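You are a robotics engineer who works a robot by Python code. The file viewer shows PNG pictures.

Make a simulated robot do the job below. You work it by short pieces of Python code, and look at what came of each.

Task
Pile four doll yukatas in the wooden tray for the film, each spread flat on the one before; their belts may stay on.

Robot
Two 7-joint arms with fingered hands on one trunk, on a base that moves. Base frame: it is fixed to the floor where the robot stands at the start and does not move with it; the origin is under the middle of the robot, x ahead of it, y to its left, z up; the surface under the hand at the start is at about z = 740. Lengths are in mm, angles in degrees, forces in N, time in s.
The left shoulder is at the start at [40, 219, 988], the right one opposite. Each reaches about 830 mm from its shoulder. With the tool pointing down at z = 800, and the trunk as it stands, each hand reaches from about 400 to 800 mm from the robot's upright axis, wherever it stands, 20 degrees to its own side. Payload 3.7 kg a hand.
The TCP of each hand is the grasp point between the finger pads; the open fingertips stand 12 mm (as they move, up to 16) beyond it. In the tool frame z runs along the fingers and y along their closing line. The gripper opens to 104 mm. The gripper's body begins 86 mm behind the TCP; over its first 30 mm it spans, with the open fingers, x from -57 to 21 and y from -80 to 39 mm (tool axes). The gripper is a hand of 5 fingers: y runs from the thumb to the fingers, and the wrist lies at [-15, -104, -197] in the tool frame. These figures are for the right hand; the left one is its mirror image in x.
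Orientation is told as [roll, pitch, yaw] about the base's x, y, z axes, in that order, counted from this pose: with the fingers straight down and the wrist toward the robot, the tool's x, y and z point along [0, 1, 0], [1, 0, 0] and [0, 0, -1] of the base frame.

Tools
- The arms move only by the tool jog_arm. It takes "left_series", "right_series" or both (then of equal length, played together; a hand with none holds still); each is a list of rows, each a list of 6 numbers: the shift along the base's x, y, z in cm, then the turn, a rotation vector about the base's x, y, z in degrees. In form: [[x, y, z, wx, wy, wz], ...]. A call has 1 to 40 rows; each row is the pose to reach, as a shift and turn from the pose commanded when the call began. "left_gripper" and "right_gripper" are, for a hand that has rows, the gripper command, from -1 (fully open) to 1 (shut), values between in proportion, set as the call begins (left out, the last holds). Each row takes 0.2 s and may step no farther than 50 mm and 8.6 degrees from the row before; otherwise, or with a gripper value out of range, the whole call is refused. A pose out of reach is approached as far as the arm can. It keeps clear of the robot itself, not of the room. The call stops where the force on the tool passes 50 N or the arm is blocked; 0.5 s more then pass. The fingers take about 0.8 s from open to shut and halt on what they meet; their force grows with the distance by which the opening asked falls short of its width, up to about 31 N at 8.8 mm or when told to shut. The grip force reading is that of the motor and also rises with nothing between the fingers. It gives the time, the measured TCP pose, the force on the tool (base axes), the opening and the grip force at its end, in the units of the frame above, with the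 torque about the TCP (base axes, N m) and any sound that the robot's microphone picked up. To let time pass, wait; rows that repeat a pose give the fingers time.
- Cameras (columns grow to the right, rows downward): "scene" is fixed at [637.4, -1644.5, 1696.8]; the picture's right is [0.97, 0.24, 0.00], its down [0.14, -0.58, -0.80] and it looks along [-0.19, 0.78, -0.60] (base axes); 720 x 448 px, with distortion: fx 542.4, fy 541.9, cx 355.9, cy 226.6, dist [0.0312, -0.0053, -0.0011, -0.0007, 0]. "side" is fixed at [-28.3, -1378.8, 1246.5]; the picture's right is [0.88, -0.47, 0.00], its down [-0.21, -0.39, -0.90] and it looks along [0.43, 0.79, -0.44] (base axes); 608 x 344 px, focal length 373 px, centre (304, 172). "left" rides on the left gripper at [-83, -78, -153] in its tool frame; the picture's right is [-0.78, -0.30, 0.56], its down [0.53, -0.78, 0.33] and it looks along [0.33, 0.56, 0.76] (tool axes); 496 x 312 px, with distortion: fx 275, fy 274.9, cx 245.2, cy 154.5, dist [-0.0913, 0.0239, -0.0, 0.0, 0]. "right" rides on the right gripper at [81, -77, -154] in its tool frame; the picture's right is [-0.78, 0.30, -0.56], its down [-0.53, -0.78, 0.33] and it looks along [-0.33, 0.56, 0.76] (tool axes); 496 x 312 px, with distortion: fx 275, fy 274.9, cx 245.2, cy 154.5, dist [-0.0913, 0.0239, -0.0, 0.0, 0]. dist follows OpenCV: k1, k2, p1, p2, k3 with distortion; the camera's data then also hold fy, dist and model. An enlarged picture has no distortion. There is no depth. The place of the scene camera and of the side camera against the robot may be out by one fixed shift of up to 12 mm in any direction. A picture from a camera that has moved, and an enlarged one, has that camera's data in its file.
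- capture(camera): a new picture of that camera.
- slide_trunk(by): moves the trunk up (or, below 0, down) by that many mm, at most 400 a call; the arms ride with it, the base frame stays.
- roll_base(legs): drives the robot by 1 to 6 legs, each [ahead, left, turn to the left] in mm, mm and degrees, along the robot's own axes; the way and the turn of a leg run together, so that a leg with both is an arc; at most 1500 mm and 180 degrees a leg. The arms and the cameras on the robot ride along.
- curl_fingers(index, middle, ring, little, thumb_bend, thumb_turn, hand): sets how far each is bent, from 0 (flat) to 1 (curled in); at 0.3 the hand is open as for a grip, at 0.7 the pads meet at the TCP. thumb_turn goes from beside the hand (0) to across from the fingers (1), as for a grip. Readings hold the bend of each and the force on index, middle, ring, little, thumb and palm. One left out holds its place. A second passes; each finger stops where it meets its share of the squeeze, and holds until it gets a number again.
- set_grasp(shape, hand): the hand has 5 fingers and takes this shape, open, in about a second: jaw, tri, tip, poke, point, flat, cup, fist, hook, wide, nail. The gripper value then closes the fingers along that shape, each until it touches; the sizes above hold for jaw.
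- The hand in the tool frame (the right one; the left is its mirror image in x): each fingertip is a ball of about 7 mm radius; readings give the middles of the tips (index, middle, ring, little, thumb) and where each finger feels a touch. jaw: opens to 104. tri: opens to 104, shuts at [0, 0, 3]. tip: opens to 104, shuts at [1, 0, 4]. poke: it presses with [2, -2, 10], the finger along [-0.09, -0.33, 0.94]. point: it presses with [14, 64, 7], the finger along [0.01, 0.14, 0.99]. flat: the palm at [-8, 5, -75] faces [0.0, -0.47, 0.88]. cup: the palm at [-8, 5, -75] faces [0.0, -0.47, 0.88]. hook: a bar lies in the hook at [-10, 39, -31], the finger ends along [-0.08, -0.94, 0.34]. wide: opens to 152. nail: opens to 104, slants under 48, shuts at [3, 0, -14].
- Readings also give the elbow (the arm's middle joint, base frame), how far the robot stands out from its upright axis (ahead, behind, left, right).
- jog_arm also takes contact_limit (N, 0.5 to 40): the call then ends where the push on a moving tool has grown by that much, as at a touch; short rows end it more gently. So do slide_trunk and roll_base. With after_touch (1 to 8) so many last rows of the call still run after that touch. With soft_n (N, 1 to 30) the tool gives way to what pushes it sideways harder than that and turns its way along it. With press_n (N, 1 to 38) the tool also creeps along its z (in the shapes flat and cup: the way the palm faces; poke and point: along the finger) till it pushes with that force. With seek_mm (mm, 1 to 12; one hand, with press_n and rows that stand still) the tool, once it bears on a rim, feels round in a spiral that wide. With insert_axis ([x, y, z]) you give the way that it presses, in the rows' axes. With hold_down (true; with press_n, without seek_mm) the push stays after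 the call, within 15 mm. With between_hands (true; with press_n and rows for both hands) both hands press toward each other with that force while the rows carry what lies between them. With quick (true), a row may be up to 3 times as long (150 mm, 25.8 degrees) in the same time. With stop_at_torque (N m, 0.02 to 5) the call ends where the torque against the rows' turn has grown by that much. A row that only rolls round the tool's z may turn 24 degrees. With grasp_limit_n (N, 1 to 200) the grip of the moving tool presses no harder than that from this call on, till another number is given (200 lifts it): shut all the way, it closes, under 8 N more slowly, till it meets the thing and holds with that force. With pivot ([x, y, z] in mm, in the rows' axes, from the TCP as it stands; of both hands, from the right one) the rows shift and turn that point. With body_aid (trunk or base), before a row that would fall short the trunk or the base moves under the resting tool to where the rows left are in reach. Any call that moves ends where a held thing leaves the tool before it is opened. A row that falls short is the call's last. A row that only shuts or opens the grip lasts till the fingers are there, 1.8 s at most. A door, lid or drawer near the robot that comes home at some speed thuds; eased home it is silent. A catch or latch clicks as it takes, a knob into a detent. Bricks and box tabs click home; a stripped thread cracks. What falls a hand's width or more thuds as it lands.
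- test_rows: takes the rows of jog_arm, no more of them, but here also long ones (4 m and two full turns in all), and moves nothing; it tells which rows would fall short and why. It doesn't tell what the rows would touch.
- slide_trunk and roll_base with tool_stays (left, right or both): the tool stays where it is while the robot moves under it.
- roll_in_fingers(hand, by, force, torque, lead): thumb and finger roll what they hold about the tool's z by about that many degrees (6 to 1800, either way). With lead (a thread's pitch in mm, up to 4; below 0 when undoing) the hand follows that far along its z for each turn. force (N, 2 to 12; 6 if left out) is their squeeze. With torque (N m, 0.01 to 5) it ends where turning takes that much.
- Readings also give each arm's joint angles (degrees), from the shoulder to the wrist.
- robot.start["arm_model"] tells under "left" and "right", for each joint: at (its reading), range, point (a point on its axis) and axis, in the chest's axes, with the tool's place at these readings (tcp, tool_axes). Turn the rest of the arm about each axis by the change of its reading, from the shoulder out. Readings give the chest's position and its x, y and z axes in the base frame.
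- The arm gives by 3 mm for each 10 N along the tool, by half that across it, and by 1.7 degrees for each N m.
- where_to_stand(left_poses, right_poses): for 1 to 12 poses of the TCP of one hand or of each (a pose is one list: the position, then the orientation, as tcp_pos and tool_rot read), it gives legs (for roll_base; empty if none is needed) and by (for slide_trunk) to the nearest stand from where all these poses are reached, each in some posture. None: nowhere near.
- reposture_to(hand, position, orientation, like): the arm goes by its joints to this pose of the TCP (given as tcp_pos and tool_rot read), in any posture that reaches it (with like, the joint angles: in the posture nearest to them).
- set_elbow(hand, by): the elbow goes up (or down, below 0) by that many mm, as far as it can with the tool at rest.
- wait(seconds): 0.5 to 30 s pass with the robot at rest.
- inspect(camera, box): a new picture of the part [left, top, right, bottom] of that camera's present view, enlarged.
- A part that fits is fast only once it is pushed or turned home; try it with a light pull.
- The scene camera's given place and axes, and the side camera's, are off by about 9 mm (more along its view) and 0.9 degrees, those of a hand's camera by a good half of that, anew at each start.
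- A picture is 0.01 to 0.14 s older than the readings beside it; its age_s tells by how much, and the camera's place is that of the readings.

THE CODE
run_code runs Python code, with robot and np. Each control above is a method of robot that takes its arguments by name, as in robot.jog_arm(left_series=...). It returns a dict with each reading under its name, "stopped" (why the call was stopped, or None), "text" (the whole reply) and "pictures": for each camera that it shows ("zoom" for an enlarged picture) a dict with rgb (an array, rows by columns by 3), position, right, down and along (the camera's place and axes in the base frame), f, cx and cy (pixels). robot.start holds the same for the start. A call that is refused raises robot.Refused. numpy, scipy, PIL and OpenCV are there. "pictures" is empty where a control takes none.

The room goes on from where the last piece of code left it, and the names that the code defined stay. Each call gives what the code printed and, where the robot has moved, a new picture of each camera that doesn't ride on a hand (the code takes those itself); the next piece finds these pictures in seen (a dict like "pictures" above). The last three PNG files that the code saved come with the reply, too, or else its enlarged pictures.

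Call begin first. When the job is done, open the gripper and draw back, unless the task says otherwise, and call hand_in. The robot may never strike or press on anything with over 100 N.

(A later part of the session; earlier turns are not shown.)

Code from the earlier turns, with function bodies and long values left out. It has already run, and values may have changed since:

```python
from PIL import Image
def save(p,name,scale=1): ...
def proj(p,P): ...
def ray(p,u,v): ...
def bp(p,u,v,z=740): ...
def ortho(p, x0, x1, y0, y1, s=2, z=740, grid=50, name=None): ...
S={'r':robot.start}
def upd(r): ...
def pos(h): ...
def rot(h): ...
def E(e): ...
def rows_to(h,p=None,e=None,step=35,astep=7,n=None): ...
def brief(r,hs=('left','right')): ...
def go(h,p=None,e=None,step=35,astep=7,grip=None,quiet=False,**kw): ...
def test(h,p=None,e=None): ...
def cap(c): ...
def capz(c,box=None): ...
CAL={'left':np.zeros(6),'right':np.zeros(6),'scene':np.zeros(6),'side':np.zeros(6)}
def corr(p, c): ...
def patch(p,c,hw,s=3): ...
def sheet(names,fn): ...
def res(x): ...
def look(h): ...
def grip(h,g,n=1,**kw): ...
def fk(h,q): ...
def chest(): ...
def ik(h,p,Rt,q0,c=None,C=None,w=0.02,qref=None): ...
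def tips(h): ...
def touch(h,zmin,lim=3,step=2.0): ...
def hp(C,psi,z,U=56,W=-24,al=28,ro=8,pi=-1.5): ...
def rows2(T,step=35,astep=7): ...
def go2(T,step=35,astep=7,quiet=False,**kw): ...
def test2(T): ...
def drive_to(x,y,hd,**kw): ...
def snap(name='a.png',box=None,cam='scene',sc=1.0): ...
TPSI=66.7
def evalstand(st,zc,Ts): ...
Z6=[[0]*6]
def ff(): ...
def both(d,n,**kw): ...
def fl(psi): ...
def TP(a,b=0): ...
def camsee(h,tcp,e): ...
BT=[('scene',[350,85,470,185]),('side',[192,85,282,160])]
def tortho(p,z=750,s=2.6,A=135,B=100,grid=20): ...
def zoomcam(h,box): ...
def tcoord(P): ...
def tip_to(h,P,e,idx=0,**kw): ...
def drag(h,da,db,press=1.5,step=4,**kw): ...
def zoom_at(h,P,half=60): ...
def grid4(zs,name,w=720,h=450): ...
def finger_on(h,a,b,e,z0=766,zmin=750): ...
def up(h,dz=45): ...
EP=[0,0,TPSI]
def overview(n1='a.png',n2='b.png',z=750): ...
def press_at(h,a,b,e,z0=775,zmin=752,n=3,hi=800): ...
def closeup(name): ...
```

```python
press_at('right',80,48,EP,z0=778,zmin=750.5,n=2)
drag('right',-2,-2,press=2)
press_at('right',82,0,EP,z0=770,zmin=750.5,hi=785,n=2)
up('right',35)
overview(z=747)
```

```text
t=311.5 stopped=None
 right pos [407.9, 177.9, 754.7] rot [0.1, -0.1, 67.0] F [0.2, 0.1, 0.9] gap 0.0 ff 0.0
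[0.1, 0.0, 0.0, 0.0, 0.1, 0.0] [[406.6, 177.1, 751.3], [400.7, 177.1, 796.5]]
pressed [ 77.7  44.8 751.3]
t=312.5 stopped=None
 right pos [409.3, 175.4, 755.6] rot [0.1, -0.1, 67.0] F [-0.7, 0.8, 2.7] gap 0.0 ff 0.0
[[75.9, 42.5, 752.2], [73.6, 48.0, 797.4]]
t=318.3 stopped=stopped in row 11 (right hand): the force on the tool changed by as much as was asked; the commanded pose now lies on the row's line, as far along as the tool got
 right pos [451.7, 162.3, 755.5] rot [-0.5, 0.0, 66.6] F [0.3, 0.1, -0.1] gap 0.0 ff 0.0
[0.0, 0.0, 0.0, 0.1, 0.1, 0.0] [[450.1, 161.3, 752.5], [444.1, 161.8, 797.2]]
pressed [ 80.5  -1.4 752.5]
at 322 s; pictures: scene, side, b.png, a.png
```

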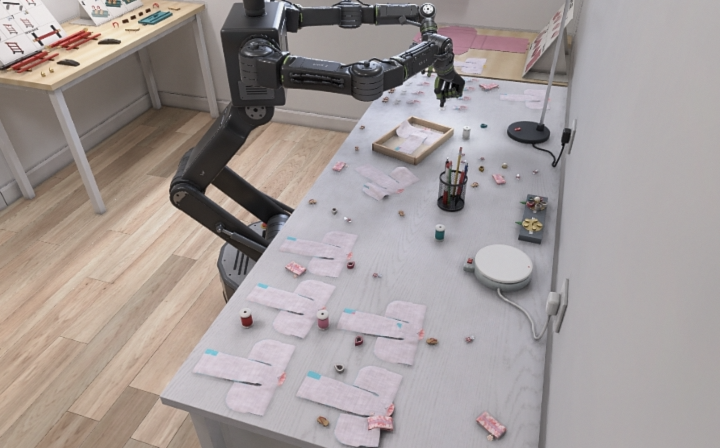

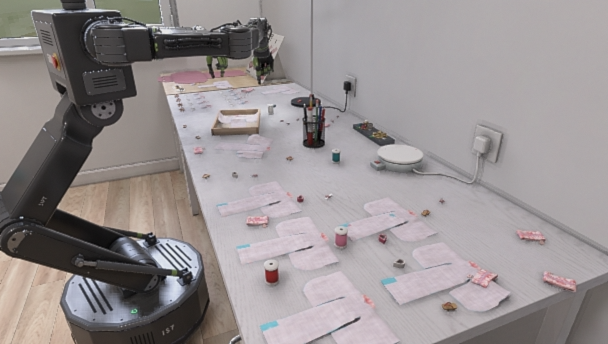

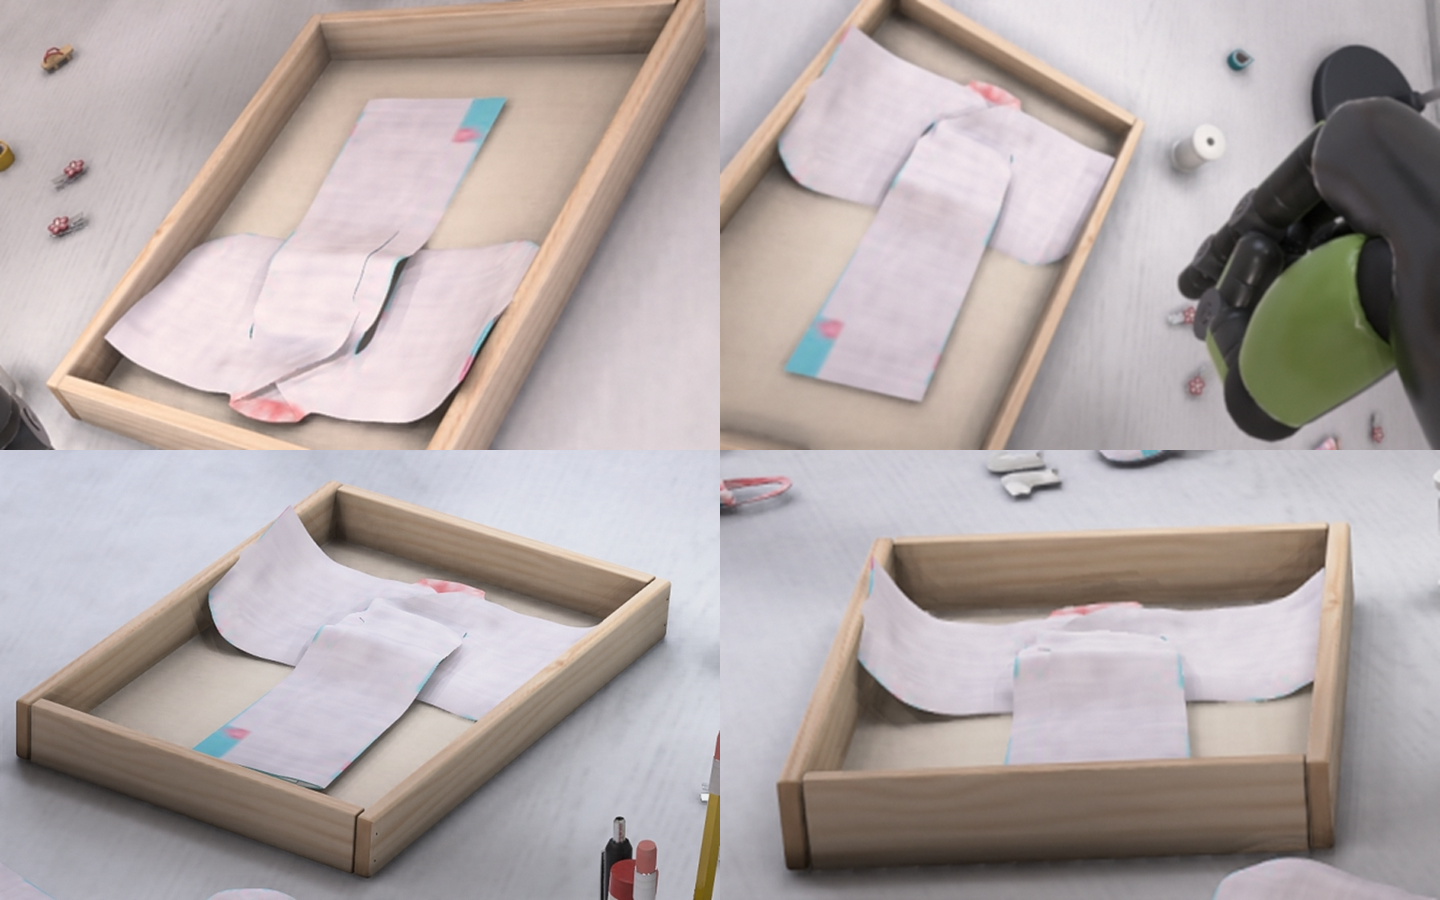

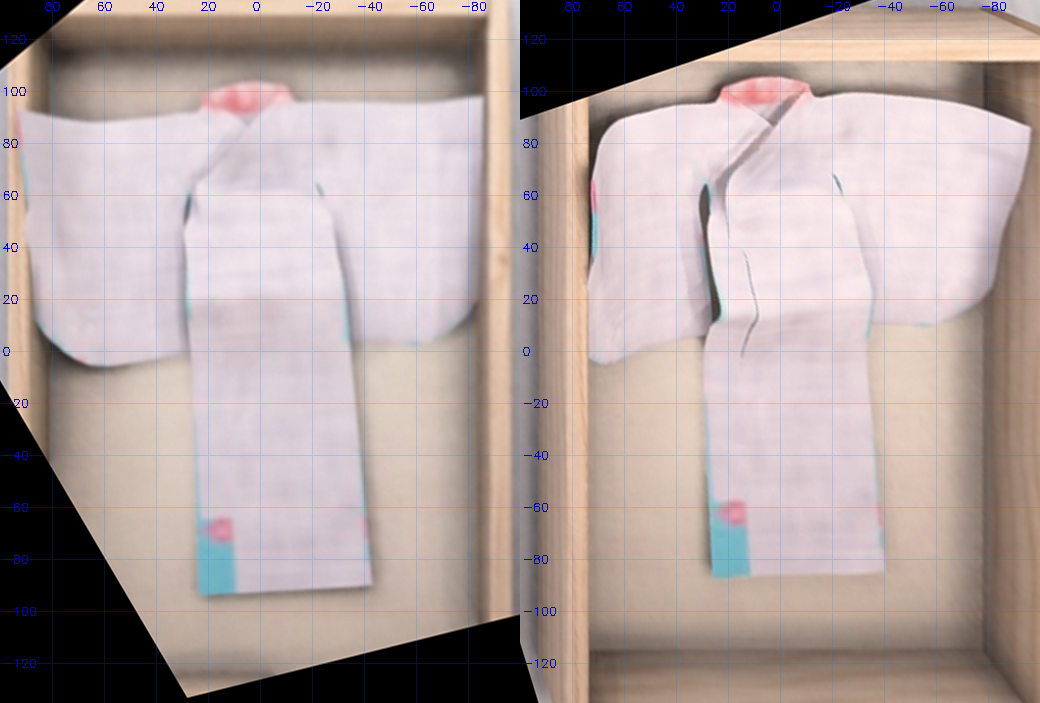

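```python
def leave_tray():
    go2({'left':([300,330,950],[0,0,0]),'right':([390,-50,950],[0,0,20])},step=30,quiet=True)
    upd(robot.set_grasp(shape='tri',hand='right')); 
    x0,y0,h0=S['r']['robot x, y, heading']
    r=upd(robot.roll_base(legs=[[-60,0,0],[0,0,float(-h0)]])); brief(r); print(r['robot x, y, heading'])
leave_tray()
drive_to(-230,-420,0)
r=grip('right',-0.1); print(r['right_finger_gap'],r['right_fingertips'])
go2({'left':([250,-330,900],[-15,-5,-45]),'right':([270,-660,900],[0,5,-3])},step=30)
b=look('right'); a=look('left')
Image.fromarray(np.hstack([ortho(b,130,410,-710,-430,s=2.5,z=743),ortho(a,130,410,-710,-430,s=2.5,z=743)])).save('a.png')
```

```text
t=327.2 stopped=None
 left pos [333.3, 192.6, 950.3] rot [0.1, 0.0, -16.0] F [0.8, -0.6, 0.0] gap 42.3 ff 0.1
 right pos [315.8, -195.4, 951.0] rot [-0.2, 0.2, 4.4] F [-0.6, 0.4, 0.2] gap 103.6 ff 0.0
[-145.6, -66.5, -0.5]
t=330.0 stopped=None
 left pos [248.4, -171.2, 951.3] rot [0.1, -0.1, -16.0] F [-0.4, -0.9, -0.2] gap 42.3 ff 0.0
 right pos [232.8, -560.1, 950.7] rot [-0.2, 0.3, 4.6] F [0.1, -0.4, 0.2] gap 103.6 ff 0.0
[-231.8, -437.1, -0.2]
56.5 [[8.8, 35.9, 4.2], [-9.4, 36.5, 3.8], [-25.0, -7.6, -55.0], [-37.0, -8.7, -61.7], [0.3, -35.5, 2.8]]
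t=333.8 stopped=None
 left pos [249.9, -328.0, 901.1] rot [-14.7, -4.8, -45.0] F [-0.3, 0.2, -0.7] gap 42.3 ff 0.1
 right pos [271.5, -660.1, 901.1] rot [0.0, 4.9, -3.1] F [0.2, 0.4, 0.2] gap 57.3 ff 0.0
at 334 s; pictures: scene, side, a.png
```

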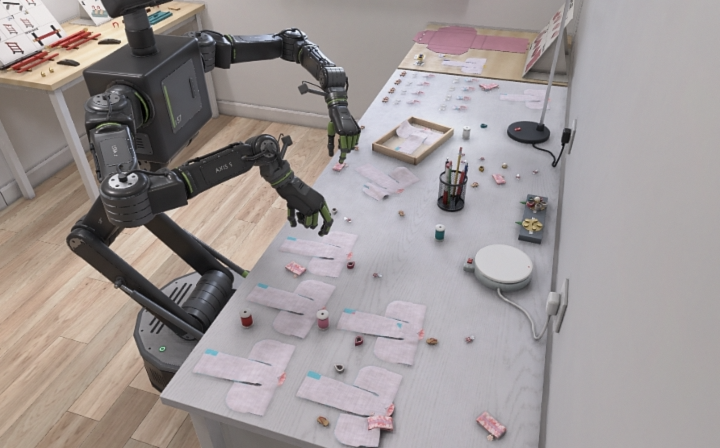

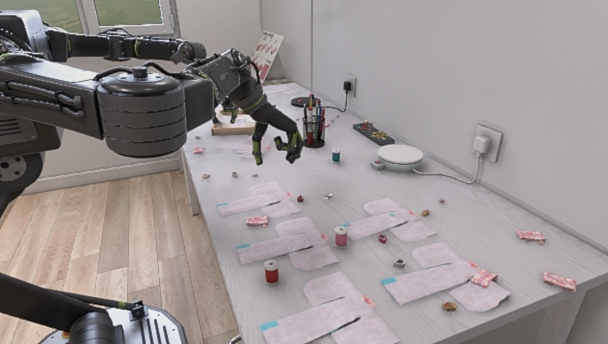

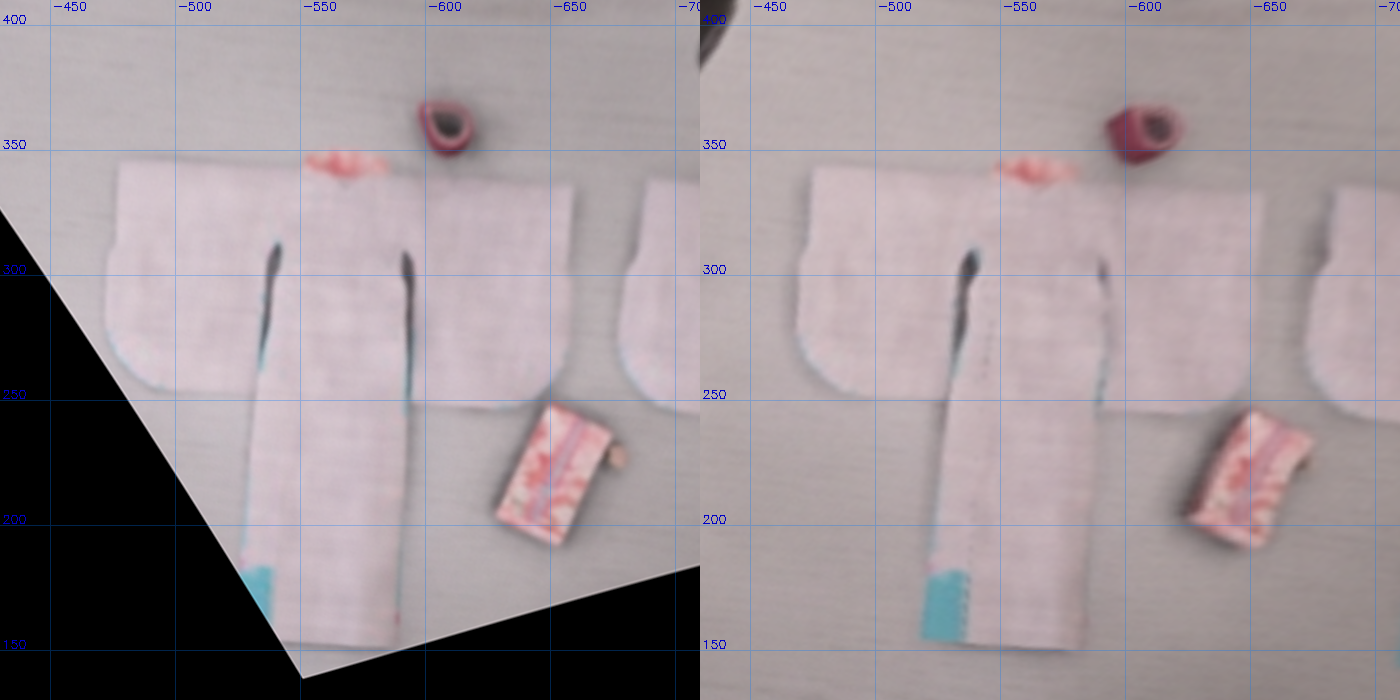

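```python
CD,psD=np.array([340.5,-566.]),-3.2
f,l=fl(psD); P=CD-58*f
go('right',[*P,800],[0,-1,psD],step=25)
go('right',[*P,757],[0,-1,psD],step=7)
r=upd(robot.jog_arm(right_series=Z6*5,press_n=3)); brief(r,('right',))
n=10; rows=[[0,3.8*i/n,0,0,0,0] for i in range(1,n+1)]
r=upd(robot.jog_arm(right_series=rows,press_n=3)); brief(r,('right',)); ff()
BD=[('scene',[265,205,385,290]),('side',[205,160,315,235])]
snap('a.png',BD);
```

```text
t=335.5 stopped=None
 right pos [280.6, -564.2, 800.4] rot [-0.2, -1.0, -3.0] F [0.1, 0.1, -0.2] gap 57.3 ff 0.1
t=337.3 stopped=None
 right pos [281.6, -561.4, 754.8] rot [0.3, -1.1, -3.5] F [-0.8, 0.0, 0.7] gap 57.3 ff 0.2
t=338.6 stopped=None
 right pos [283.3, -562.0, 753.4] rot [0.2, -0.9, -3.3] F [-1.3, 0.3, 4.0] gap 57.5 ff 0.1
t=341.1 stopped=None
 right pos [282.6, -525.6, 754.0] rot [0.1, -0.9, -3.4] F [0.1, -0.9, 3.9] gap 57.3 ff 0.1
left [0.1, 0.0, 0.1, 0.0, 0.1, 0.1] [[270.3, -347.6, 898.4], [230.8, -307.7, 895.4]]
right [0.1, 0.0, 0.0, 0.0, 0.0, 0.0] [[319.0, -518.9, 750.4], [244.7, -523.4, 750.0]]
at 341 s; pictures: scene, side, a.png
```

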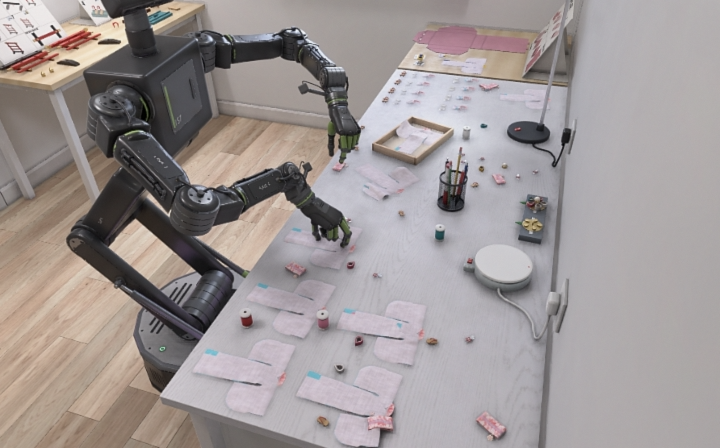

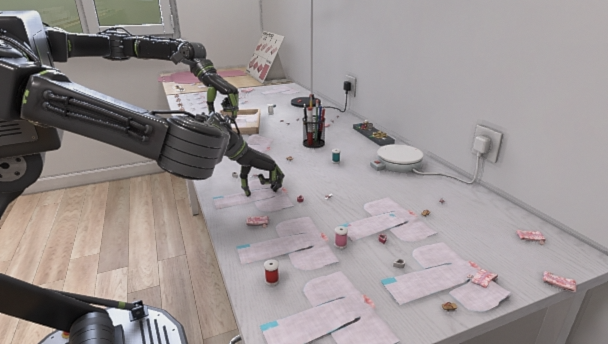

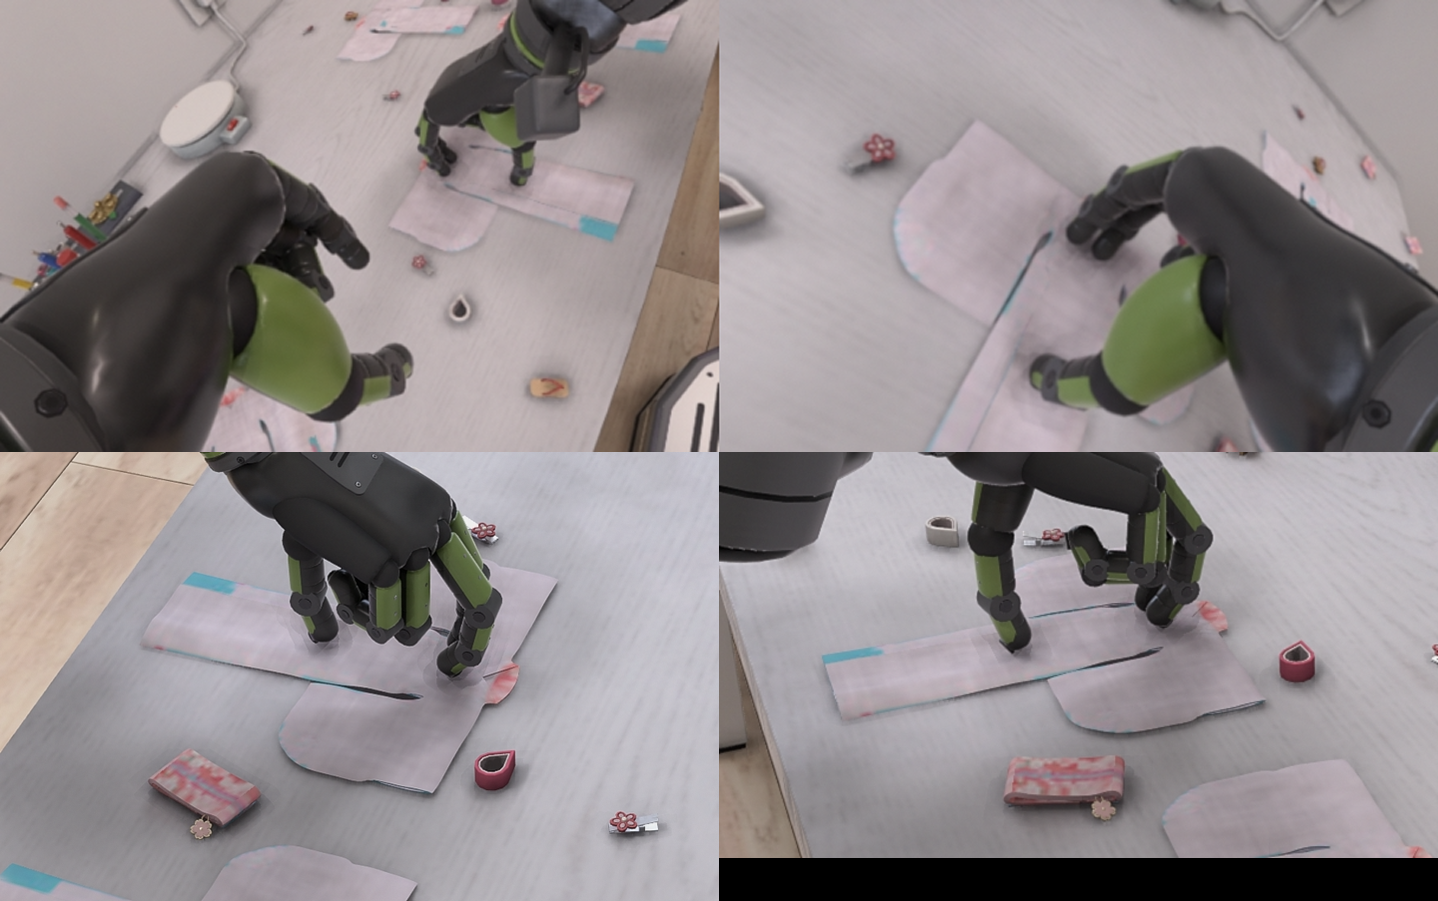

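```python
r=upd(robot.jog_arm(right_series=[[0,-0.15,0,0,0,0],[0,-0.3,0,0,0,0],[0,-0.3,0,0,0,0]],press_n=3))
r=upd(robot.jog_arm(right_series=Z6*5,press_n=6)); brief(r,('right',)); ff()
r=upd(robot.jog_arm(right_series=Z6*4,right_gripper=0.3,press_n=6,grasp_limit_n=200)); brief(r,('right',)); ff()
snap('a.png',BD);
```

```text
t=343.4 stopped=None
 right pos [281.8, -525.9, 753.3] rot [0.3, -0.8, -3.3] F [0.3, 0.5, 6.5] gap 57.3 ff 0.1
left [0.1, 0.1, 0.0, 0.1, 0.0, 0.0] [[270.4, -347.4, 898.3], [230.9, -307.5, 895.3]]
right [0.0, 0.1, 0.0, 0.1, 0.0, 0.1] [[318.2, -519.2, 749.6], [245.5, -523.0, 749.0]]
t=344.9 stopped=None
 right pos [283.9, -528.4, 751.3] rot [0.1, -1.5, -3.4] F [1.6, -0.3, 6.5] gap 15.5 ff 2.4
left [0.0, 0.1, 0.0, 0.0, 0.1, 0.1] [[270.4, -347.5, 898.4], [230.9, -307.6, 895.4]]
right [0.0, 0.0, 0.1, 0.1, 0.0, 0.0] [[296.0, -521.3, 748.6], [276.5, -526.6, 750.2]]
at 345 s; pictures: scene, side, a.png
```

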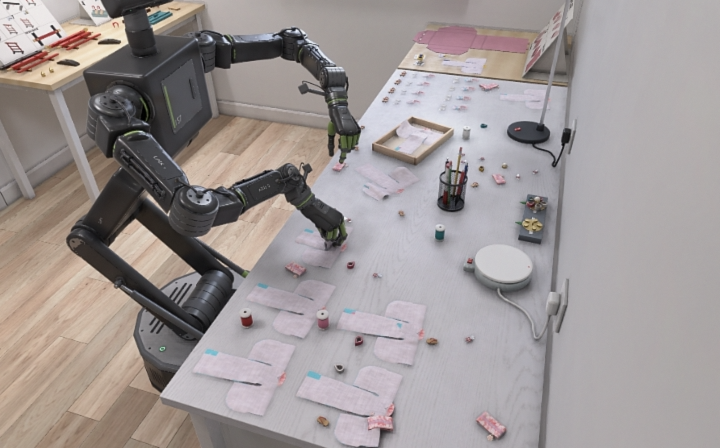

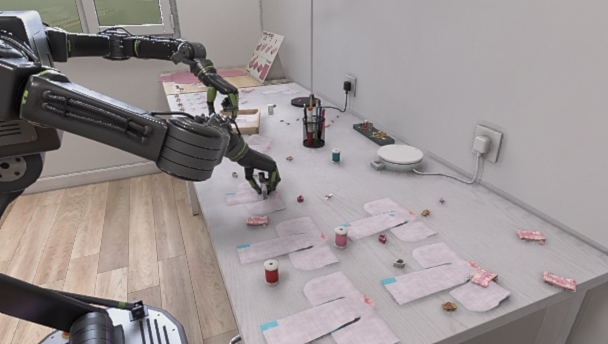

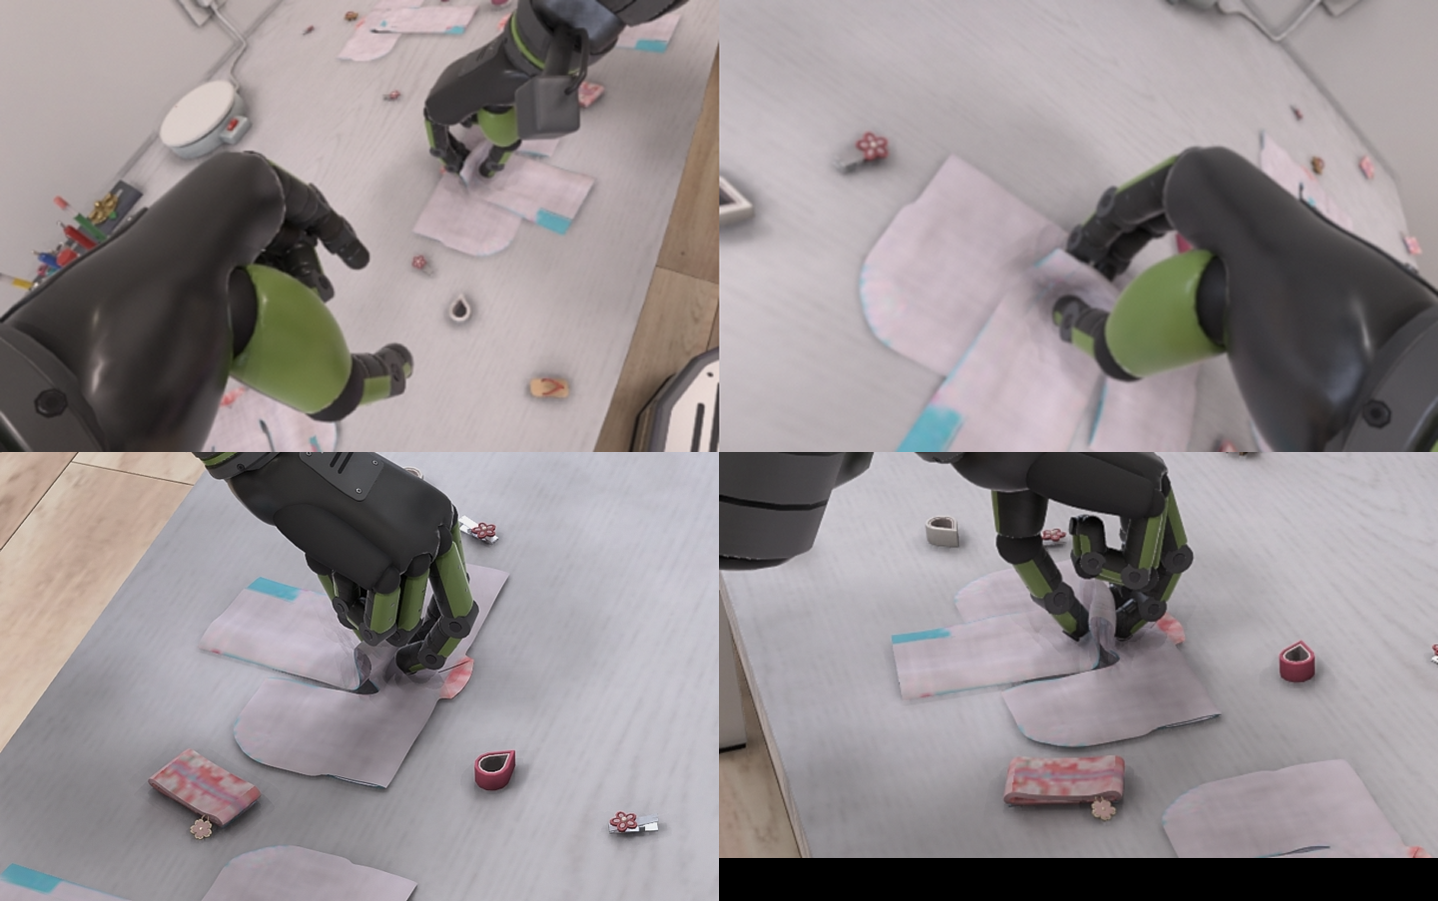

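```python
r=upd(robot.jog_arm(right_series=Z6*5,right_gripper=1,press_n=2,grasp_limit_n=8)); brief(r,('right',)); print(r['right_fingertips'])
go('right',pos('right')+[10,0,40],None,step=7); print(S['r']['right_fingertips'])
snap('a.png',BD)
go('right',pos('right')+[0,0,85],None,step=8); print(S['r']['right_fingertips'])
BD2=[('scene',[260,170,390,270]),('side',[205,125,315,215])]
snap('b.png',BD2);
```

```text
t=346.2 stopped=None
 right pos [282.9, -527.1, 752.1] rot [0.2, -1.2, -3.4] F [0.3, 0.1, 1.1] gap 10.8 ff 8.0
[[9.7, 10.1, 3.1], [-9.0, 9.6, 1.7], [-25.3, -4.7, -65.1], [-36.5, -6.3, -69.2], [1.4, -6.6, 0.6]]
t=347.8 stopped=None
 right pos [291.7, -527.2, 791.7] rot [0.0, -1.0, -3.4] F [0.2, -0.4, -0.6] gap 10.4 ff 7.5
[[9.4, 9.0, 2.8], [-9.0, 9.6, 1.7], [-24.7, -4.2, -64.4], [-36.7, -6.6, -71.5], [1.4, -6.6, 0.6]]
t=350.4 stopped=None
 right pos [293.0, -526.6, 876.6] rot [0.0, -1.0, -3.4] F [0.3, -0.4, 0.1] gap 10.4 ff 8.1
[[9.4, 9.0, 2.8], [-9.0, 9.6, 1.7], [-24.7, -4.2, -64.4], [-36.7, -6.6, -71.5], [1.4, -6.6, 0.6]]
at 351 s; pictures: scene, side, a.png, b.png
```

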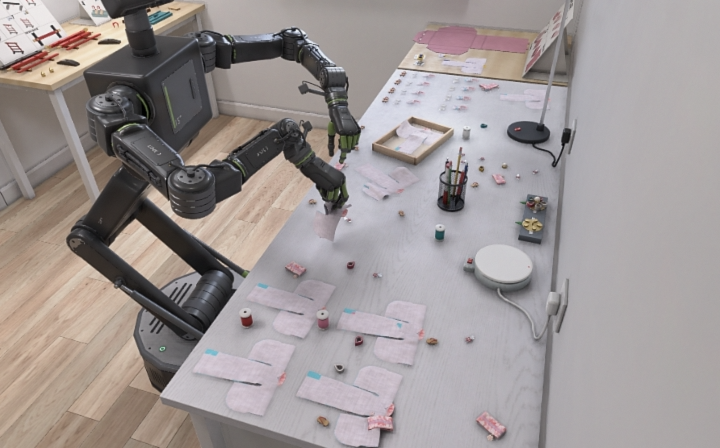

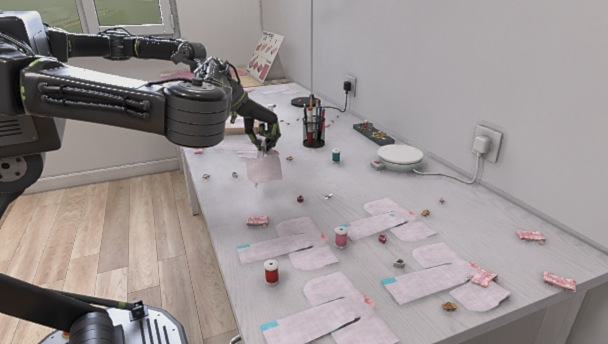

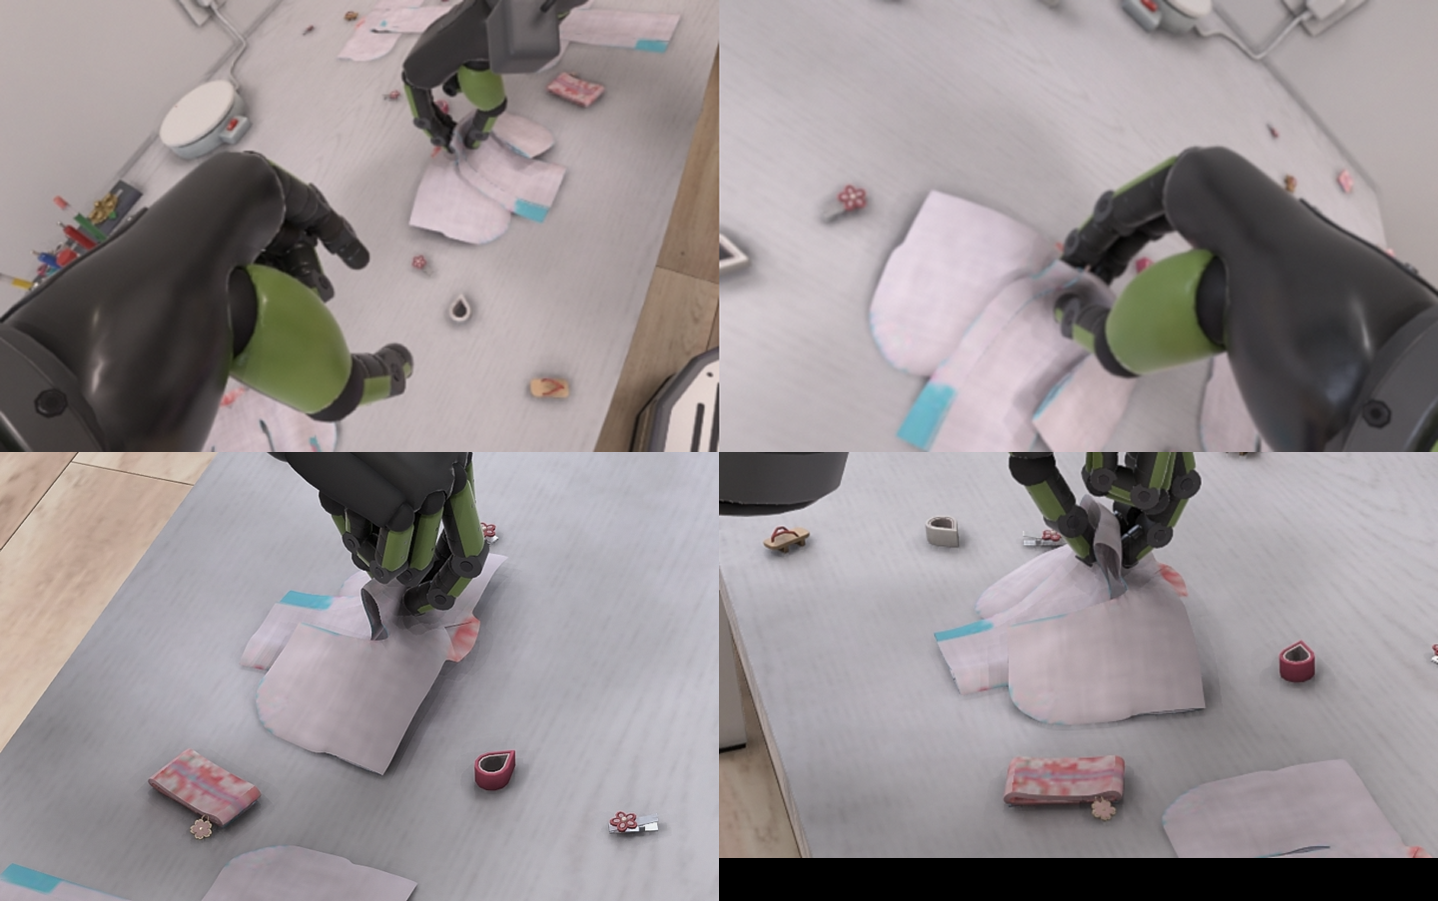

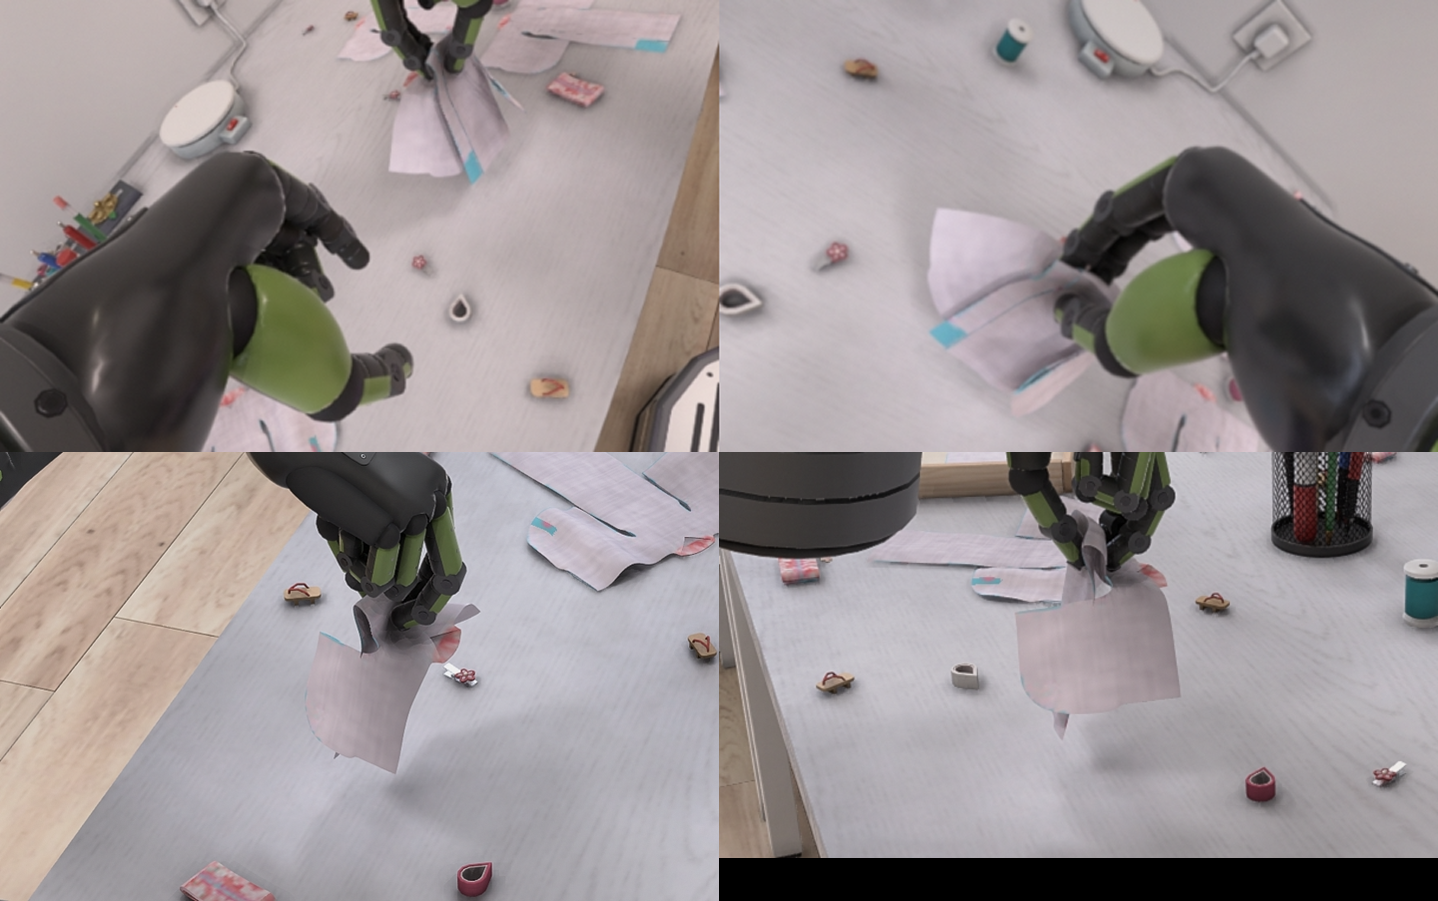

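```python
go('left',[270,-130,930],[-15,-15,-45],step=30,quiet=True)
p0=[330,-560,880]
print(test('right',p0,[-40,-20,-3]).split('\n')[0])
go('right',p0,[-40,-20,-3],step=20,astep=6)
BD2=[('scene',[270,170,400,270]),('side',[215,125,325,215])]
snap('a.png',BD2)
go('right',p0,[-40,15,-3],step=20,astep=6)
snap('b.png',BD2)
go('right',p0,[0,10,-3],step=20,astep=6)
go('right',p0,[0,-1,-3],step=20,astep=6)
snap('c.png',BD2);
```

```text
every row is in reach
t=355.1 stopped=None
 right pos [329.6, -559.6, 877.8] rot [-40.1, -20.1, -2.6] F [0.4, -1.0, -0.5] gap 10.4 ff 8.0
t=357.7 stopped=None
 right pos [330.3, -560.5, 879.1] rot [-40.0, 15.1, -3.1] F [0.1, 0.1, -0.7] gap 8.4 ff 8.1
t=360.2 stopped=None
 right pos [330.0, -560.5, 880.6] rot [0.1, 10.1, -2.9] F [-0.2, -0.4, -0.5] gap 8.2 ff 8.3
t=361.2 stopped=None
 right pos [330.1, -560.3, 878.9] rot [0.1, -1.0, -3.3] F [-0.2, 0.9, -0.3] gap 8.2 ff 8.6
at 362 s; pictures: scene, side, a.png, b.png, c.png
```

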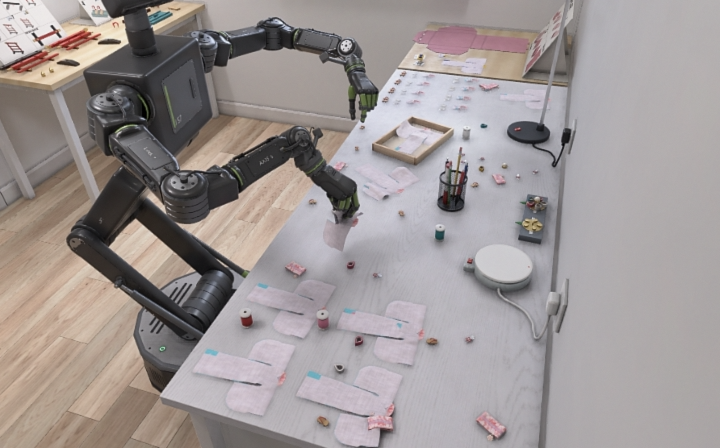

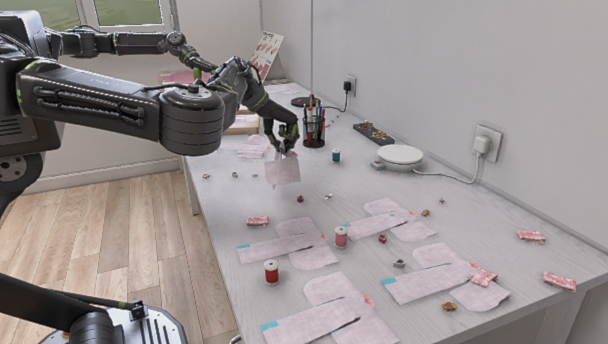

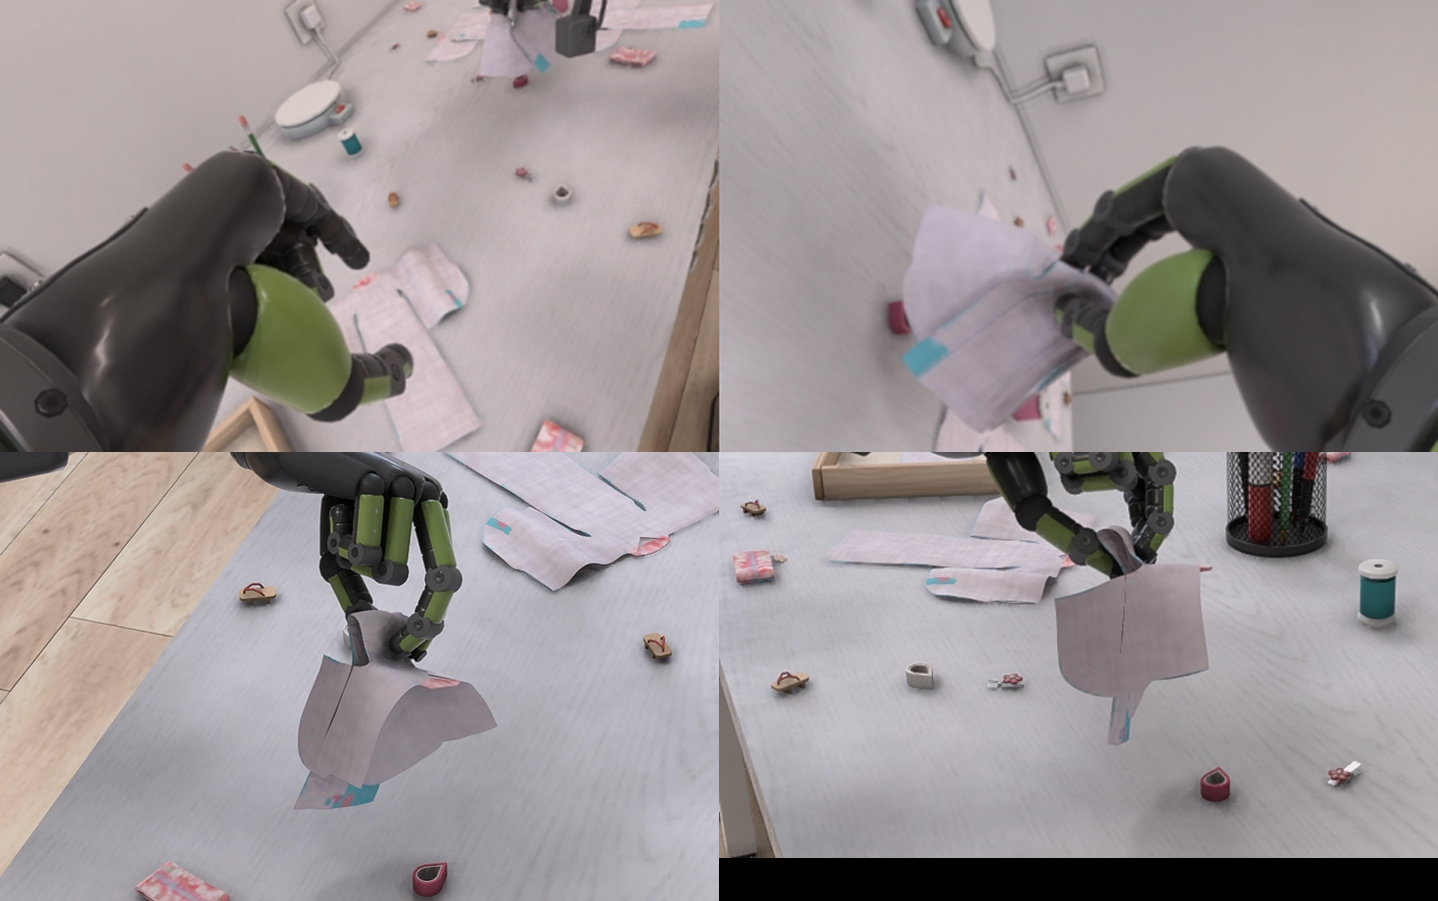

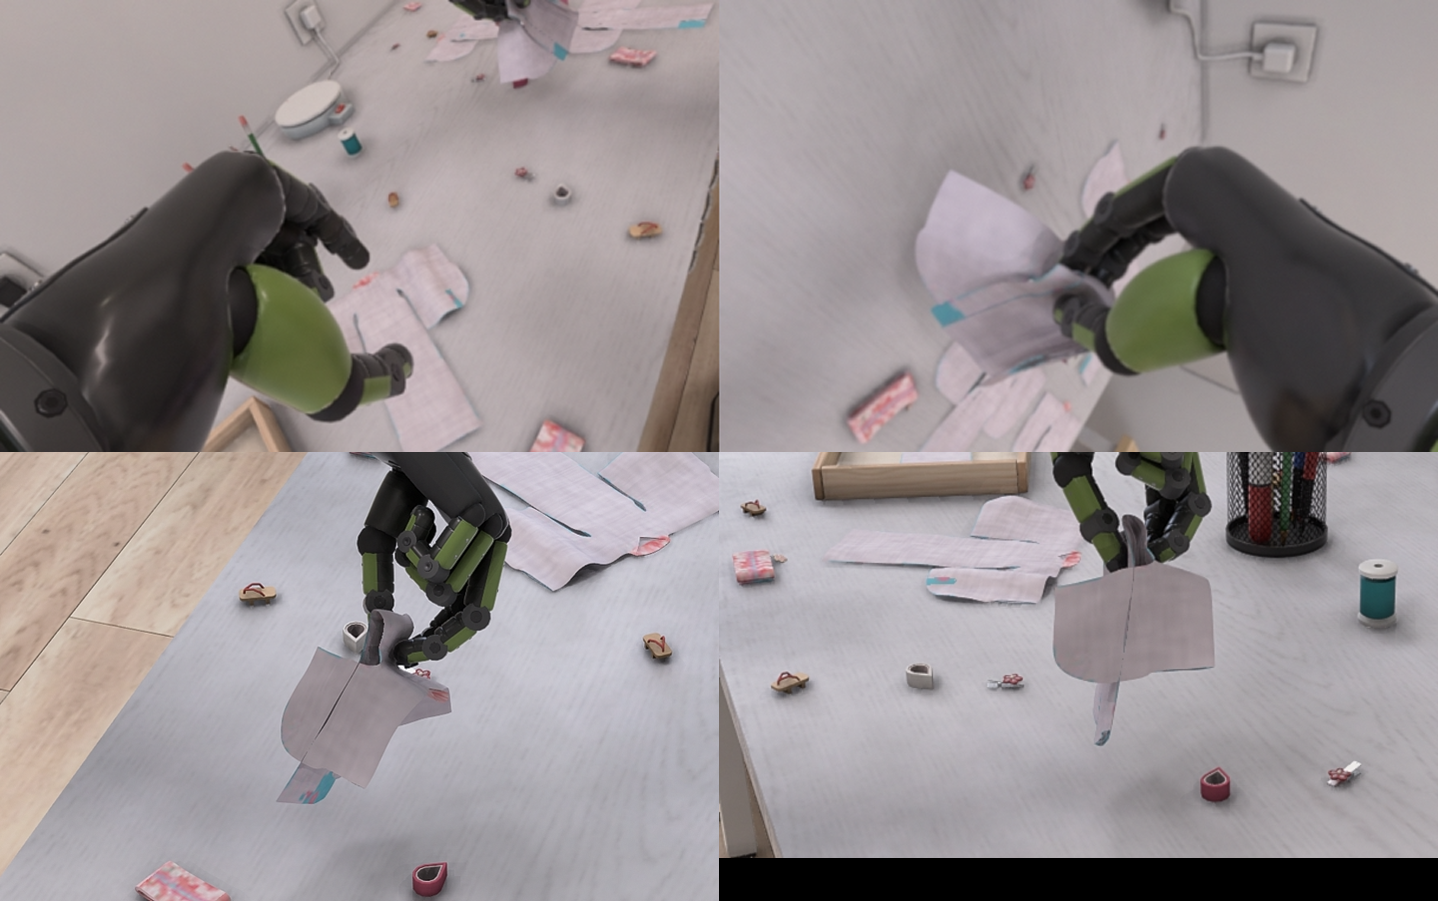

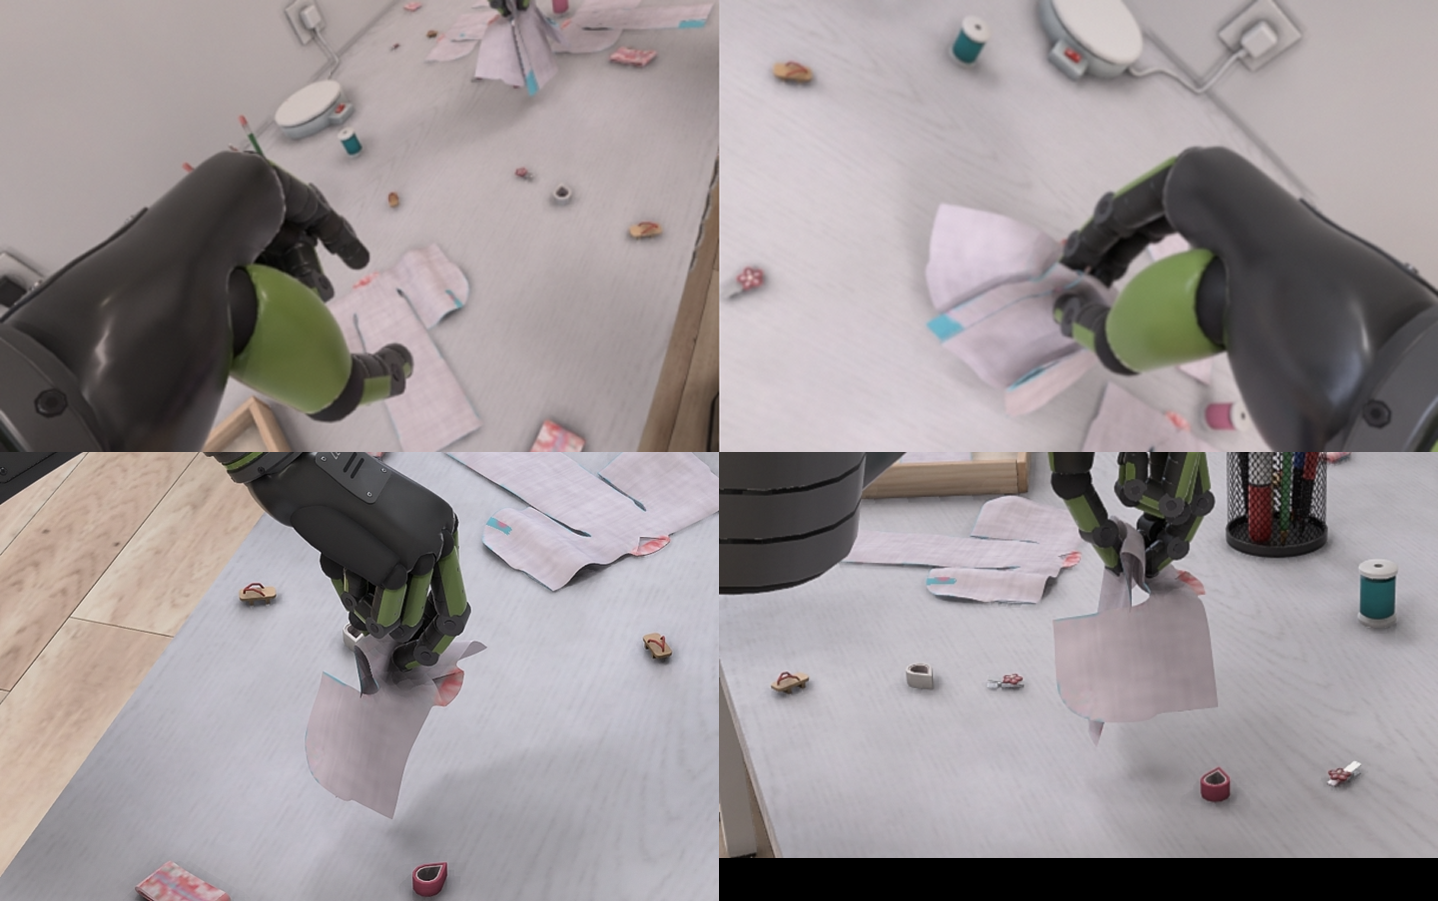

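```python
def to_tray():
    x0,y0,h0=S['r']['robot x, y, heading']
    go2({'left':([x0+460,y0+290,960],[0,0,-10]),'right':([x0+480,y0-50,935],[0,-1,10])},step=20,astep=5,quiet=True)
    drive_to(-130,-200,0)
    drive_to(-90,-60,15)
    go2({'left':([400,290,870],[-10,-22,-60]),'right':([*TP(-100),895],[0,-1,TPSI])},step=20,astep=5)
to_tray()
go('right',[*TP(-108),880],[0,-1,TPSI],step=8)
snap('a.png',BT);
```

```text
t=367.0 stopped=None
 left pos [329.6, 95.9, 960.7] rot [-0.1, 0.1, -9.9] F [-0.2, 0.4, 0.6] gap 42.3 ff 0.0
 right pos [351.0, -242.8, 937.5] rot [-0.1, -0.9, 10.1] F [-0.5, -0.1, 0.1] gap 8.2 ff 8.2
[-127.9, -193.4, 0.1]
t=369.6 stopped=None
 left pos [278.4, 336.0, 959.8] rot [-0.1, 0.2, 5.1] F [-0.3, -0.6, 0.1] gap 42.3 ff 0.0
 right pos [387.4, 14.2, 937.7] rot [-0.1, -0.9, 25.2] F [0.5, 0.1, -0.6] gap 8.1 ff 8.0
[-89.8, -61.2, 15.0]
t=374.0 stopped=None
 left pos [402.8, 293.3, 870.4] rot [-9.9, -22.2, -59.8] F [0.7, 0.4, 0.2] gap 42.3 ff 0.0
 right pos [376.2, -3.3, 894.4] rot [0.3, -1.3, 66.4] F [-0.4, 0.6, 0.0] gap 7.9 ff 7.5
t=375.0 stopped=None
 right pos [373.7, -11.6, 882.1] rot [0.0, -0.8, 66.9] F [-0.4, -0.3, -0.7] gap 7.9 ff 8.0
at 375 s; pictures: scene, side, a.png
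```

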